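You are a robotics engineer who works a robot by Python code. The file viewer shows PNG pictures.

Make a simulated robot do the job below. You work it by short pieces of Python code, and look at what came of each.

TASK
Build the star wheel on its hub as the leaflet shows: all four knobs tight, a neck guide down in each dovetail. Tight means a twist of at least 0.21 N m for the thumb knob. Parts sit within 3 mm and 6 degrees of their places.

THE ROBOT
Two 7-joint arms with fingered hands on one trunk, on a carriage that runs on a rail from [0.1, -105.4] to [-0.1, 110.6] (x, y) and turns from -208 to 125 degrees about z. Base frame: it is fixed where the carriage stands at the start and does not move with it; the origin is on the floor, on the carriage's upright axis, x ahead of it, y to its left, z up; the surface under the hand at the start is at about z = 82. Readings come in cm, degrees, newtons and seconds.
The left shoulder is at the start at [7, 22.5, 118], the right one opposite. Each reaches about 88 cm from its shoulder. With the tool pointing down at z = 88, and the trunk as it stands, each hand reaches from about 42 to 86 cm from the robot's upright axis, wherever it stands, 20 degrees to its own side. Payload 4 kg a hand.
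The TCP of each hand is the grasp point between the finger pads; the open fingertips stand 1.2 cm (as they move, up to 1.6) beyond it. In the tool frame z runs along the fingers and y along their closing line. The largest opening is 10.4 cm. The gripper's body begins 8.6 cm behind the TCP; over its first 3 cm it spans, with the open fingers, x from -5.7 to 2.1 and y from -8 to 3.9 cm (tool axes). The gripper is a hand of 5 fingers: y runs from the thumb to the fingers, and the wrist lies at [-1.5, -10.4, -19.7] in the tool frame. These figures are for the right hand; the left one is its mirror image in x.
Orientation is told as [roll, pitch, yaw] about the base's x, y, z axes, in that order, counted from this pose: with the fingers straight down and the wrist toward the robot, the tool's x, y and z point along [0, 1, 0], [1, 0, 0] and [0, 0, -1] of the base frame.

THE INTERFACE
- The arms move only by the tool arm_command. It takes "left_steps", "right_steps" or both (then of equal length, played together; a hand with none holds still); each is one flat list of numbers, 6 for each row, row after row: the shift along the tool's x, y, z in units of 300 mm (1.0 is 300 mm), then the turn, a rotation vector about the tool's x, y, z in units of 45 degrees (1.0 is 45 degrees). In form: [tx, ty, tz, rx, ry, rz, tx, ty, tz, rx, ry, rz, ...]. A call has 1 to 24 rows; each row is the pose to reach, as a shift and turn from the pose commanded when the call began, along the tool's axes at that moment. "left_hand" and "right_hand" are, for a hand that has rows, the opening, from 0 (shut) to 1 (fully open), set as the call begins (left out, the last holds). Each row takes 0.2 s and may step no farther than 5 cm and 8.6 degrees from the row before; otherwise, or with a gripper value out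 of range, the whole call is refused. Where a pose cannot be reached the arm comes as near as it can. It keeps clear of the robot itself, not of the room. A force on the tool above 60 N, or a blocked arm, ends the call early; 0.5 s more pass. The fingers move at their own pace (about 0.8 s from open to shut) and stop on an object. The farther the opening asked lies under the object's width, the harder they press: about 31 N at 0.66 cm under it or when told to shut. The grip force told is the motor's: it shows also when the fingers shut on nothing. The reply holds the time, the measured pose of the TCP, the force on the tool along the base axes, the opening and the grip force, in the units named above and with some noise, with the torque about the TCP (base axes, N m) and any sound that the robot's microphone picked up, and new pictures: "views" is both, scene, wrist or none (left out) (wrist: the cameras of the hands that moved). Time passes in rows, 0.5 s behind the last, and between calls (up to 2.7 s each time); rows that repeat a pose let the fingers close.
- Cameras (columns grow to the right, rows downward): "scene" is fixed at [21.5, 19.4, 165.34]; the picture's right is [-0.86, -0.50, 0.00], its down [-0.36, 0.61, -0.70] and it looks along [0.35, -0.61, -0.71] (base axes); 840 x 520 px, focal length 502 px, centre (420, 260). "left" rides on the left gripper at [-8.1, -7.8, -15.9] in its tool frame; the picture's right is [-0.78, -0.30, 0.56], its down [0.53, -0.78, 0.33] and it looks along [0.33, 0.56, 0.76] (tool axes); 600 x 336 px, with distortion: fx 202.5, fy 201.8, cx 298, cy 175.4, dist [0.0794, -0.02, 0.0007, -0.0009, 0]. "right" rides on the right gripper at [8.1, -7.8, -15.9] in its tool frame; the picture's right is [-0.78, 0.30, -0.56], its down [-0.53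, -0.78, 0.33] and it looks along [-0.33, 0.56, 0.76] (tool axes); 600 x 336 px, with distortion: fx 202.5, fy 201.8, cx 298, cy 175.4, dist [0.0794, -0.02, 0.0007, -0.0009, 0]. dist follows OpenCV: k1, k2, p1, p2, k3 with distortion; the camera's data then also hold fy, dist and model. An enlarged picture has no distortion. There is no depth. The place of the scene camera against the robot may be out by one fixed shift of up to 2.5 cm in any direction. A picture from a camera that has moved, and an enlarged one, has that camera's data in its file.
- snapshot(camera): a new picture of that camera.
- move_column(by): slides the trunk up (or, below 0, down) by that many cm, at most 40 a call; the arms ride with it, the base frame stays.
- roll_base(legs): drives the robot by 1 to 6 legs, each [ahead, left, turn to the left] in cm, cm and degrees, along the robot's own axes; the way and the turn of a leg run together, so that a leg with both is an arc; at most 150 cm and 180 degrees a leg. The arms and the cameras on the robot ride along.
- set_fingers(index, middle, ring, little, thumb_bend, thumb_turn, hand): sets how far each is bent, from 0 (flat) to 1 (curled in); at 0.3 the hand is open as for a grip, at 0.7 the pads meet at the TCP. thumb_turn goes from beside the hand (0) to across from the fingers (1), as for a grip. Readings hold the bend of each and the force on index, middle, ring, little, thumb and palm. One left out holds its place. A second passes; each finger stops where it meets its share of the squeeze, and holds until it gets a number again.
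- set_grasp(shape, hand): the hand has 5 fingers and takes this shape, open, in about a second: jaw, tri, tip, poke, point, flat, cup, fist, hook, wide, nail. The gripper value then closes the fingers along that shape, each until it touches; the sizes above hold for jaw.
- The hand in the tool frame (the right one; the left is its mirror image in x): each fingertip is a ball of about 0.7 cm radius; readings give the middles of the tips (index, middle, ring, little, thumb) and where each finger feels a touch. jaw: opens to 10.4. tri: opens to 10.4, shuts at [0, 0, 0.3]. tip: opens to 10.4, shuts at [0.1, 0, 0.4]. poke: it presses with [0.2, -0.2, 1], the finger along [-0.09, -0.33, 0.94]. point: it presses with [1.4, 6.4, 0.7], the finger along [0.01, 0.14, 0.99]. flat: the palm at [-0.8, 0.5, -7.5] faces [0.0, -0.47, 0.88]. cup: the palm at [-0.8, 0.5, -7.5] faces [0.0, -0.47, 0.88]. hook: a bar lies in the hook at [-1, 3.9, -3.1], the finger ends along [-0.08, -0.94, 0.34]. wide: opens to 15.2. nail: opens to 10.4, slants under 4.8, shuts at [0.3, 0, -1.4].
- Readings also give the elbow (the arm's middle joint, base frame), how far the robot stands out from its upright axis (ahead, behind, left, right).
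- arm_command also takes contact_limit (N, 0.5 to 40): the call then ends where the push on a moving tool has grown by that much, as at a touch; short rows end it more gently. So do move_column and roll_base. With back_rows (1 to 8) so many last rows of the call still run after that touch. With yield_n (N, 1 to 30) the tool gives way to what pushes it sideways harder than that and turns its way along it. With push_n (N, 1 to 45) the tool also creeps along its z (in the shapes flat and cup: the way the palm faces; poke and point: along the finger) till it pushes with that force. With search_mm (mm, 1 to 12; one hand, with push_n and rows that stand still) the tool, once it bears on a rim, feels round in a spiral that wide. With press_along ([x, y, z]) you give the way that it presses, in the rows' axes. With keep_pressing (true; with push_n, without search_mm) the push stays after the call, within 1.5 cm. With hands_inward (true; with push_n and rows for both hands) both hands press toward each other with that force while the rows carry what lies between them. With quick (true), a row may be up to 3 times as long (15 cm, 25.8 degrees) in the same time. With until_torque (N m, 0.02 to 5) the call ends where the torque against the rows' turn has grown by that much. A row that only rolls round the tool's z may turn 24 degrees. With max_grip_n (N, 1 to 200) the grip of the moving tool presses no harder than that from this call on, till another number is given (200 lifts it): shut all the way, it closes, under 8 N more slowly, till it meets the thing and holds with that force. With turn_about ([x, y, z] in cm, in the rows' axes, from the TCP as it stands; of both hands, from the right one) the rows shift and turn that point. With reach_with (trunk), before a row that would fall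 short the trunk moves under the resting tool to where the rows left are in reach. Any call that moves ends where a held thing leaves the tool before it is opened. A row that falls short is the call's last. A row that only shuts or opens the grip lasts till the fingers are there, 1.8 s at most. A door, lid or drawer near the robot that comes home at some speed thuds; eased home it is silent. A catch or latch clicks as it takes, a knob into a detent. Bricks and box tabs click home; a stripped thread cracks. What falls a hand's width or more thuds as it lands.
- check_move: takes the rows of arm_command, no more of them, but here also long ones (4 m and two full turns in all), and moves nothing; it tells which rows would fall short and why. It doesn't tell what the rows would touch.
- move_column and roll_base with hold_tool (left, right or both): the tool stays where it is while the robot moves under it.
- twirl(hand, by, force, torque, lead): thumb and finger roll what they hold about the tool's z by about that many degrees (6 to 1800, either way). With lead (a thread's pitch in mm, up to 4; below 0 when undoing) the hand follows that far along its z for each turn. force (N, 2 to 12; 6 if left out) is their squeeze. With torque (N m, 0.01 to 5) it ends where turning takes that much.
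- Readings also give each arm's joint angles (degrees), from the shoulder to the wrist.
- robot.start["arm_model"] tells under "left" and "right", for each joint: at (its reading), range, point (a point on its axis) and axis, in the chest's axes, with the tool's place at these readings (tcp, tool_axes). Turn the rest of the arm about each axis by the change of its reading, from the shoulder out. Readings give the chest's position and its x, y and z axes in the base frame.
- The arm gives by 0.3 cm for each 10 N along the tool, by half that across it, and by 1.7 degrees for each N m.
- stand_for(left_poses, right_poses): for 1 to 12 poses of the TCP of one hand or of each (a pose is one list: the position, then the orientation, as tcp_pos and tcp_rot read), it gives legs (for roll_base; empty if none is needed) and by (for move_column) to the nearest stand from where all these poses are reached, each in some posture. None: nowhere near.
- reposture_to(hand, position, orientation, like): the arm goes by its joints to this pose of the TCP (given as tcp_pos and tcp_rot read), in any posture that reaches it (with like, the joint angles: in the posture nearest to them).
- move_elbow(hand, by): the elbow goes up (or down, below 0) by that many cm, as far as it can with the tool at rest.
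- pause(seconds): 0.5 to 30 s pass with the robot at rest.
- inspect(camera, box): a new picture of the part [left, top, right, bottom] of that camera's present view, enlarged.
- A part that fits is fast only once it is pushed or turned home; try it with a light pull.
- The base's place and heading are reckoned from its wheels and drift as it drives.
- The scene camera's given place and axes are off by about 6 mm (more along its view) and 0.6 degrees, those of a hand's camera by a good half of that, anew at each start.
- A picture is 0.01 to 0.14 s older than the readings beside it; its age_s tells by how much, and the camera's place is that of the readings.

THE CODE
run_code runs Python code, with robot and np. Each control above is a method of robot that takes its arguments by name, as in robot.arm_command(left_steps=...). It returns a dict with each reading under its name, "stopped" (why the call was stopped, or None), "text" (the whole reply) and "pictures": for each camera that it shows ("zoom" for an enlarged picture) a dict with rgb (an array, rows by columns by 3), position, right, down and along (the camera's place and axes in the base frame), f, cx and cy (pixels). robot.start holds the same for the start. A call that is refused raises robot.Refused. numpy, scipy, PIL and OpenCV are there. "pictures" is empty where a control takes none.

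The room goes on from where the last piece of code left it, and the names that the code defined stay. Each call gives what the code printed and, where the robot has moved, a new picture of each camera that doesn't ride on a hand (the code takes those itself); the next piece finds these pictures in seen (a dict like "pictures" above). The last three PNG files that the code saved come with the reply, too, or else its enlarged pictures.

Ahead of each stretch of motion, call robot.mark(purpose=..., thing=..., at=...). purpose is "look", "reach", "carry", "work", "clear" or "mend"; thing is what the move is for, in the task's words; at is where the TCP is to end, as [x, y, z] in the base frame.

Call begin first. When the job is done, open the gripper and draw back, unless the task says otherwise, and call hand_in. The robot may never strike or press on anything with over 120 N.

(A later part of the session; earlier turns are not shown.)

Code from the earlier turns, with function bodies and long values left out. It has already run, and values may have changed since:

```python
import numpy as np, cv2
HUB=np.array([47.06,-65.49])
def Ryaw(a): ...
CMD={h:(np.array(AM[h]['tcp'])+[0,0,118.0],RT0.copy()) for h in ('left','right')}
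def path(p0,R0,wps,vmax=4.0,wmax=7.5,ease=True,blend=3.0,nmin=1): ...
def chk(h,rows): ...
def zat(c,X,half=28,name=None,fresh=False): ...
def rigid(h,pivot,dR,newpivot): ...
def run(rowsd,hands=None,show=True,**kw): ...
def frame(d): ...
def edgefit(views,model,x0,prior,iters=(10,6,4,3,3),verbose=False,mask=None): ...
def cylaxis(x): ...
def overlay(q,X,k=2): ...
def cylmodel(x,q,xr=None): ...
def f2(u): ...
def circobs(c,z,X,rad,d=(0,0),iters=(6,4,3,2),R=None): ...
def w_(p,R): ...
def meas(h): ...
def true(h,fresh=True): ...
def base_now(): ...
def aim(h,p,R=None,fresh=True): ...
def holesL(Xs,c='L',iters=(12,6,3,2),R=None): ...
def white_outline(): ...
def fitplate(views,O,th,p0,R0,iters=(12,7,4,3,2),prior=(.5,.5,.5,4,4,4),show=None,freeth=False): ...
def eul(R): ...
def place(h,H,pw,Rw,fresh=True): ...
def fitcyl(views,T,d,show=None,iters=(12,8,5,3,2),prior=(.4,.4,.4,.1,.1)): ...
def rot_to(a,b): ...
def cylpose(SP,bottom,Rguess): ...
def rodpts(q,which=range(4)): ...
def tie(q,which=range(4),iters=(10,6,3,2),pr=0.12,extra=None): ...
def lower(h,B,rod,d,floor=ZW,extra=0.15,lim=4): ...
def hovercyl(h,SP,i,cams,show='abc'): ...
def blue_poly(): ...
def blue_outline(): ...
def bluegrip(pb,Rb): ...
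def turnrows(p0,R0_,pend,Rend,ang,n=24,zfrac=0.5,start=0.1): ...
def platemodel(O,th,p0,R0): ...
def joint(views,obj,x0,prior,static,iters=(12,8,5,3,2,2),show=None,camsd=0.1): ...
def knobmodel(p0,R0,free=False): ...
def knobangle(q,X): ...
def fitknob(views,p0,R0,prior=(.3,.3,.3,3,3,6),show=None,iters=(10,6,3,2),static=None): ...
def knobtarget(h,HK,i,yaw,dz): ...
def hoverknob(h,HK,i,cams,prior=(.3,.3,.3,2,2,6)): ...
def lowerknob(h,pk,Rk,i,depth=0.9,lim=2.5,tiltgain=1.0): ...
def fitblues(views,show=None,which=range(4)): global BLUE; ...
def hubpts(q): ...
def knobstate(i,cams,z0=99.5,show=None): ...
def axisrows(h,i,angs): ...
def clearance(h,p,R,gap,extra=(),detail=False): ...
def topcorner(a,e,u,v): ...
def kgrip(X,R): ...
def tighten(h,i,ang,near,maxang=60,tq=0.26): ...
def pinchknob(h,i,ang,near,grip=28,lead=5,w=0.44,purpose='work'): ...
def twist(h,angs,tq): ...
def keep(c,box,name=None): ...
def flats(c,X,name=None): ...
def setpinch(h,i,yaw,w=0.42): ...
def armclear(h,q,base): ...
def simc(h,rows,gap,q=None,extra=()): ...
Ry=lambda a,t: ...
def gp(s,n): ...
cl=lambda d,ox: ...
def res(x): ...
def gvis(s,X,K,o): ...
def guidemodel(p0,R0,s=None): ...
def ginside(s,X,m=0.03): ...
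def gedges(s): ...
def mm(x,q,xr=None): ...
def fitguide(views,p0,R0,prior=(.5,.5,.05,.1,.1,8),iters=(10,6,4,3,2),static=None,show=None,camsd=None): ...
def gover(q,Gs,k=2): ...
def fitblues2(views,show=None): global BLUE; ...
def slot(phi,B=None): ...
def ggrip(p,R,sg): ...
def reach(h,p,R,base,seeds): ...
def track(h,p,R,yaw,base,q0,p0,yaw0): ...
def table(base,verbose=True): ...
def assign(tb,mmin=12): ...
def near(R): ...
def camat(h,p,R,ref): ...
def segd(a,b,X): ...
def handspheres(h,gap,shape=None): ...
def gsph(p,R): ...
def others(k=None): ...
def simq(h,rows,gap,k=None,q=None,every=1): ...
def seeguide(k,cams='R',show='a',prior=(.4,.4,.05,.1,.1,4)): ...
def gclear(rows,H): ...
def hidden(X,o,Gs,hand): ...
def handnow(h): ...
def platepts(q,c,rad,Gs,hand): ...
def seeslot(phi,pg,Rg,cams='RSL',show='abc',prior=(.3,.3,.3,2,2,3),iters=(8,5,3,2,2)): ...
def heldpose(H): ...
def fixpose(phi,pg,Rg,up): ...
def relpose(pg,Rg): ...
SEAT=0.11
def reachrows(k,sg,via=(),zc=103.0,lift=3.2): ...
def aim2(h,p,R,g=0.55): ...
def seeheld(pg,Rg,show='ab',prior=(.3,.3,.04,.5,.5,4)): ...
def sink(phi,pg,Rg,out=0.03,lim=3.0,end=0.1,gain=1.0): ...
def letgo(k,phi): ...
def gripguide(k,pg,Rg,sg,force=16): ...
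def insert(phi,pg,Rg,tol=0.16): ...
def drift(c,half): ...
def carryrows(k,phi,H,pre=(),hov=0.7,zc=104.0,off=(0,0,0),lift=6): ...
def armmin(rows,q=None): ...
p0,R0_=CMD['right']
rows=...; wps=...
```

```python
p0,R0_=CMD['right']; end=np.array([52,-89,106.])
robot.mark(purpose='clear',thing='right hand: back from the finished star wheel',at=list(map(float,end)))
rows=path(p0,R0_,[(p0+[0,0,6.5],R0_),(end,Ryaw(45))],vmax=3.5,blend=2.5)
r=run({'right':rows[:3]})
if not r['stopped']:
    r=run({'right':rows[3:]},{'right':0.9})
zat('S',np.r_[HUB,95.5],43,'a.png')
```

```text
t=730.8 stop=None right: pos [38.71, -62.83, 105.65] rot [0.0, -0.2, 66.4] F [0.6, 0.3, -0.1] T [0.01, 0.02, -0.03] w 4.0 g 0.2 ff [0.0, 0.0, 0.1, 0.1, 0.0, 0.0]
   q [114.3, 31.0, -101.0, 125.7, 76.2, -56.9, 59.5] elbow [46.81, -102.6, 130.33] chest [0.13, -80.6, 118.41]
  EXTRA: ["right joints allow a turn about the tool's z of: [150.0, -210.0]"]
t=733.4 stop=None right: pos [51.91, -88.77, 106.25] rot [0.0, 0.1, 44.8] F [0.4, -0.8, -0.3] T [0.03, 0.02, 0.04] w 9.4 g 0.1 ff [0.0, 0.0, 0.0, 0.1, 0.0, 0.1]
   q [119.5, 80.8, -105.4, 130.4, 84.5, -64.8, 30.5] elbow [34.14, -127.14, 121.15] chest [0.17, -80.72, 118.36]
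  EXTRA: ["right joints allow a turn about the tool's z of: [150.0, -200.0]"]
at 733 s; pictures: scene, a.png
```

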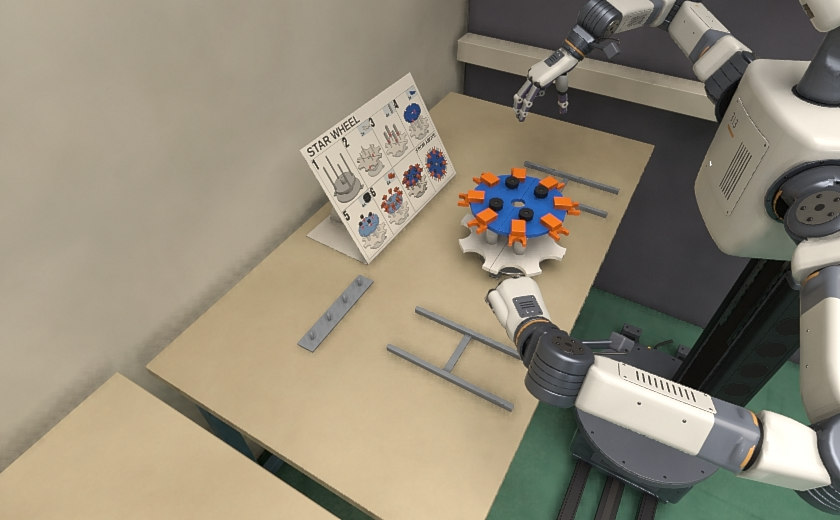

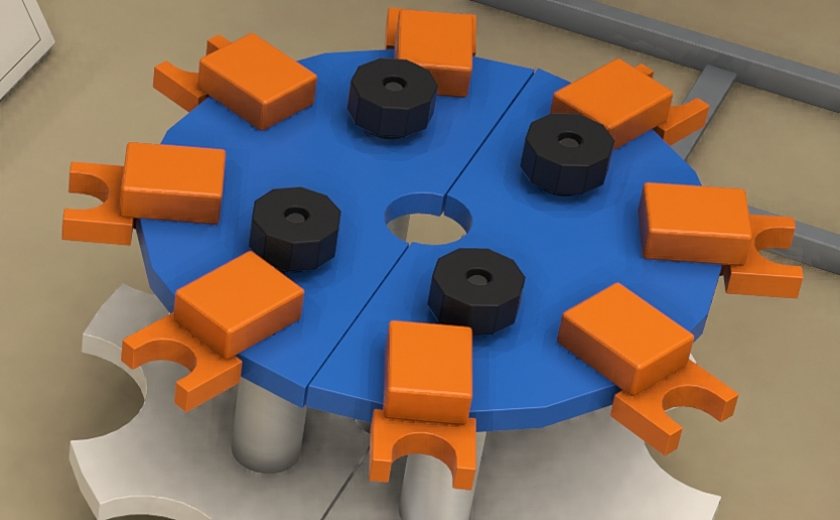

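```python
for s in (22.5,67.5,112.5,157.5,-157.5,-112.5,-67.5,-22.5):
    ps,Rs=slot(s)
    try: seeslot(s,ps+[0,0,SEAT],Rs,show=None,cams='SL')
    except Exception as e: print(s,'err',e)
z=robot.inspect(camera='scene',box=[295,65,465,270]); 
from PIL import Image
Image.fromarray(z['pictures']['zoom']['rgb']).save('a.png')
z=robot.inspect(camera='scene',box=[430,155,620,290]); Image.fromarray(z['pictures']['zoom']['rgb']).save('b.png')
zat('L',np.r_[HUB,93],75,'c.png')
```

```text
edgefit n 155 inl 155 med 0.18
  shifts [[0.0, 0.02, 0.02], [-0.01, 0.01, -0.02]]
slot 22.5 key off (out, side, up over seat) [0.02 0.06 0.11] turn [-0.23 -0.15  0.64]
edgefit n 185 inl 183 med 0.19
  shifts [[0.0, 0.0, -0.0], [0.01, 0.0, -0.03]]
slot 67.5 key off (out, side, up over seat) [-0.02 -0.04  0.12] turn [-0.11  0.26  0.74]
edgefit n 205 inl 201 med 0.15
  shifts [[-0.02, -0.01, -0.01], [0.03, -0.02, -0.04]]
slot 112.5 key off (out, side, up over seat) [ 0.02 -0.02  0.12] turn [0.14 0.34 0.1 ]
edgefit n 198 inl 194 med 0.15
  shifts [[-0.03, -0.01, -0.01], [0.02, -0.0, -0.03]]
slot 157.5 key off (out, side, up over seat) [0.11 0.02 0.11] turn [-0.23  0.29  0.2 ]
edgefit n 183 inl 182 med 0.17
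  shifts [[-0.05, -0.01, 0.0], [-0.01, 0.05, -0.02]]
slot -157.5 key off (out, side, up over seat) [0.03 0.06 0.08] turn [0.31 0.11 1.49]
edgefit n 95 inl 93 med 0.24
  shifts [[-0.03, -0.0, 0.01], [0.0, 0.02, -0.03]]
slot -112.5 key off (out, side, up over seat) [0.02 0.06 0.08] turn [ 0.64 -0.35  1.35]
edgefit n 99 inl 99 med 0.15
  shifts [[0.01, 0.01, 0.02], [0.04, 0.03, -0.03]]
slot -67.5 key off (out, side, up over seat) [ 0.02 -0.02  0.06] turn [-0.25 -0.35 -0.5 ]
edgefit n 110 inl 109 med 0.13
  shifts [[0.04, -0.01, 0.01], [0.01, 0.04, -0.02]]
slot -22.5 key off (out, side, up over seat) [-0.02  0.01  0.09] turn [-0.04 -0.12  1.44]
at 733 s; pictures: a.png, b.png, c.png
```

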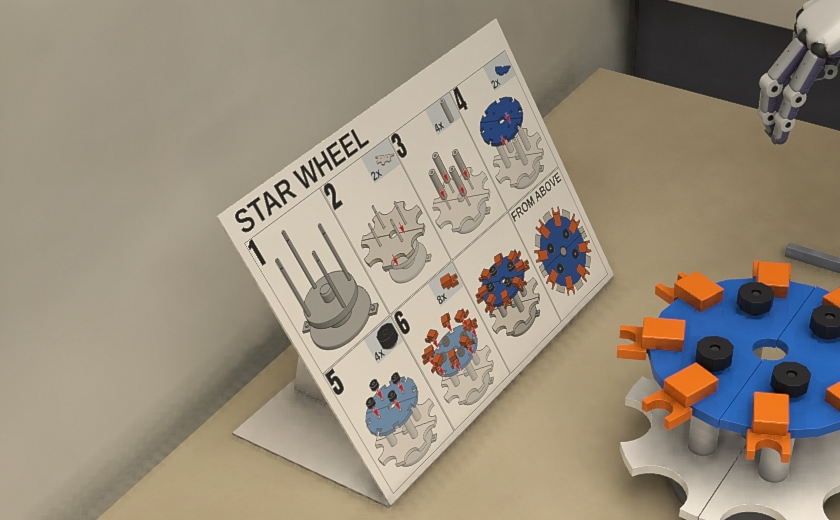

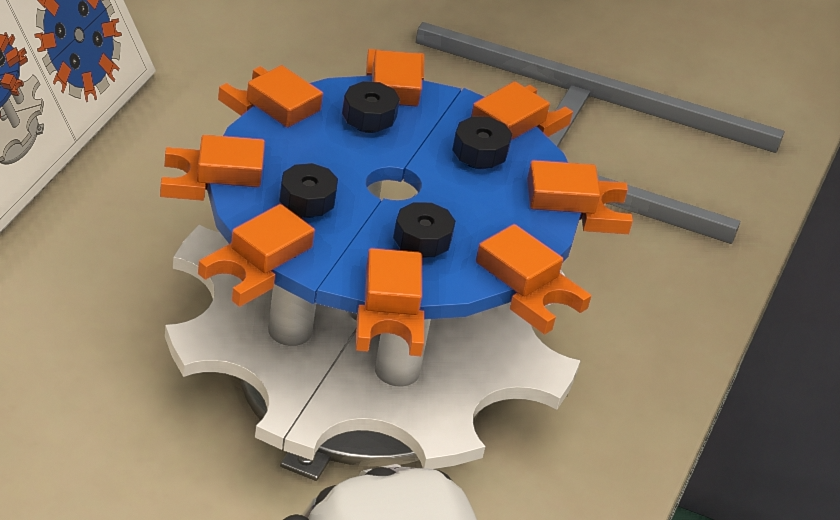

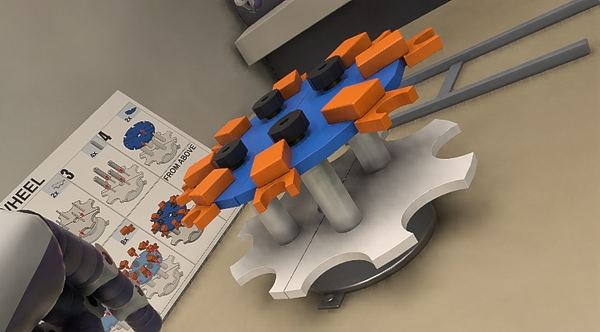

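```python
for i in range(4):
    try: print(i, knobstate(i,'SL'))
    except Exception as e: print(i,'err',repr(e))
```

```text
edgefit n 274 inl 268 med 0.2
  shifts [[0.01, 0.0, -0.0], [0.01, 0.04, -0.01]]
knob 0 [-0.04  0.03  1.95] angle [ 0.1   0.02 18.29]
0 (array([ 50.39, -60.92,  99.51]), np.float64(18.290834515994355))
edgefit n 276 inl 266 med 0.23
  shifts [[-0.0, 0.0, -0.0], [0.02, 0.02, -0.02]]
knob 1 [-0.05  0.07  1.96] angle [ 0.16 -0.09 10.4 ]
1 (array([ 43.59, -60.93,  99.52]), np.float64(10.399172512428603))
edgefit n 260 inl 255 med 0.21
  shifts [[-0.0, 0.0, -0.0], [-0.0, 0.12, -0.0]]
knob 2 [-0.05  0.08  1.98] angle [-0.11 -0.15  9.57]
2 (array([ 43.6 , -69.7 ,  99.54]), np.float64(9.568501106314255))
edgefit n 272 inl 265 med 0.21
  shifts [[0.0, -0.0, 0.0], [0.02, 0.02, -0.03]]
knob 3 [-0.04  0.1   1.97] angle [ 0.03 -0.    6.55]
3 (array([ 50.4 , -69.7 ,  99.53]), np.float64(6.545539512892542))
at 733 s; pictures: 1477_zoom.png, 1479_zoom.png, 1481_zoom.png
```

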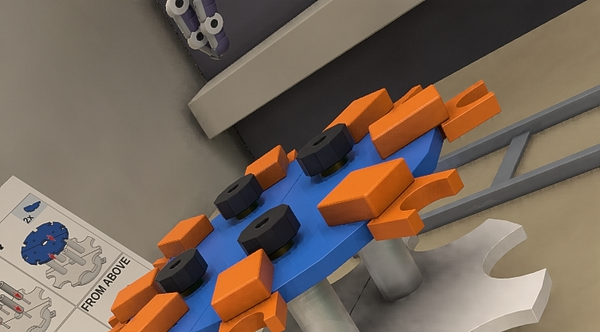

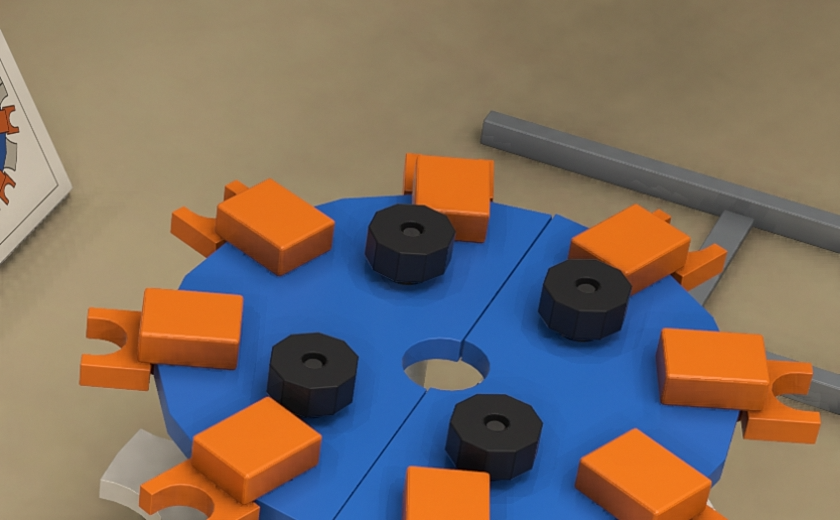

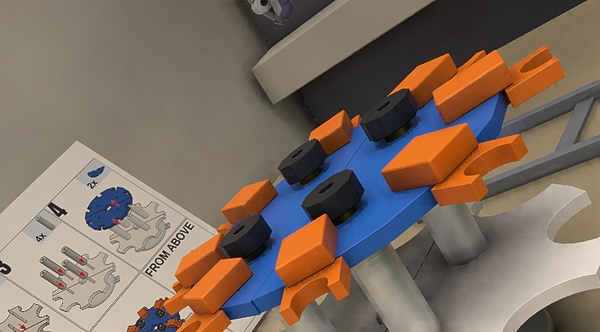

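Request:
hand_in()

```text
Handed in.
```

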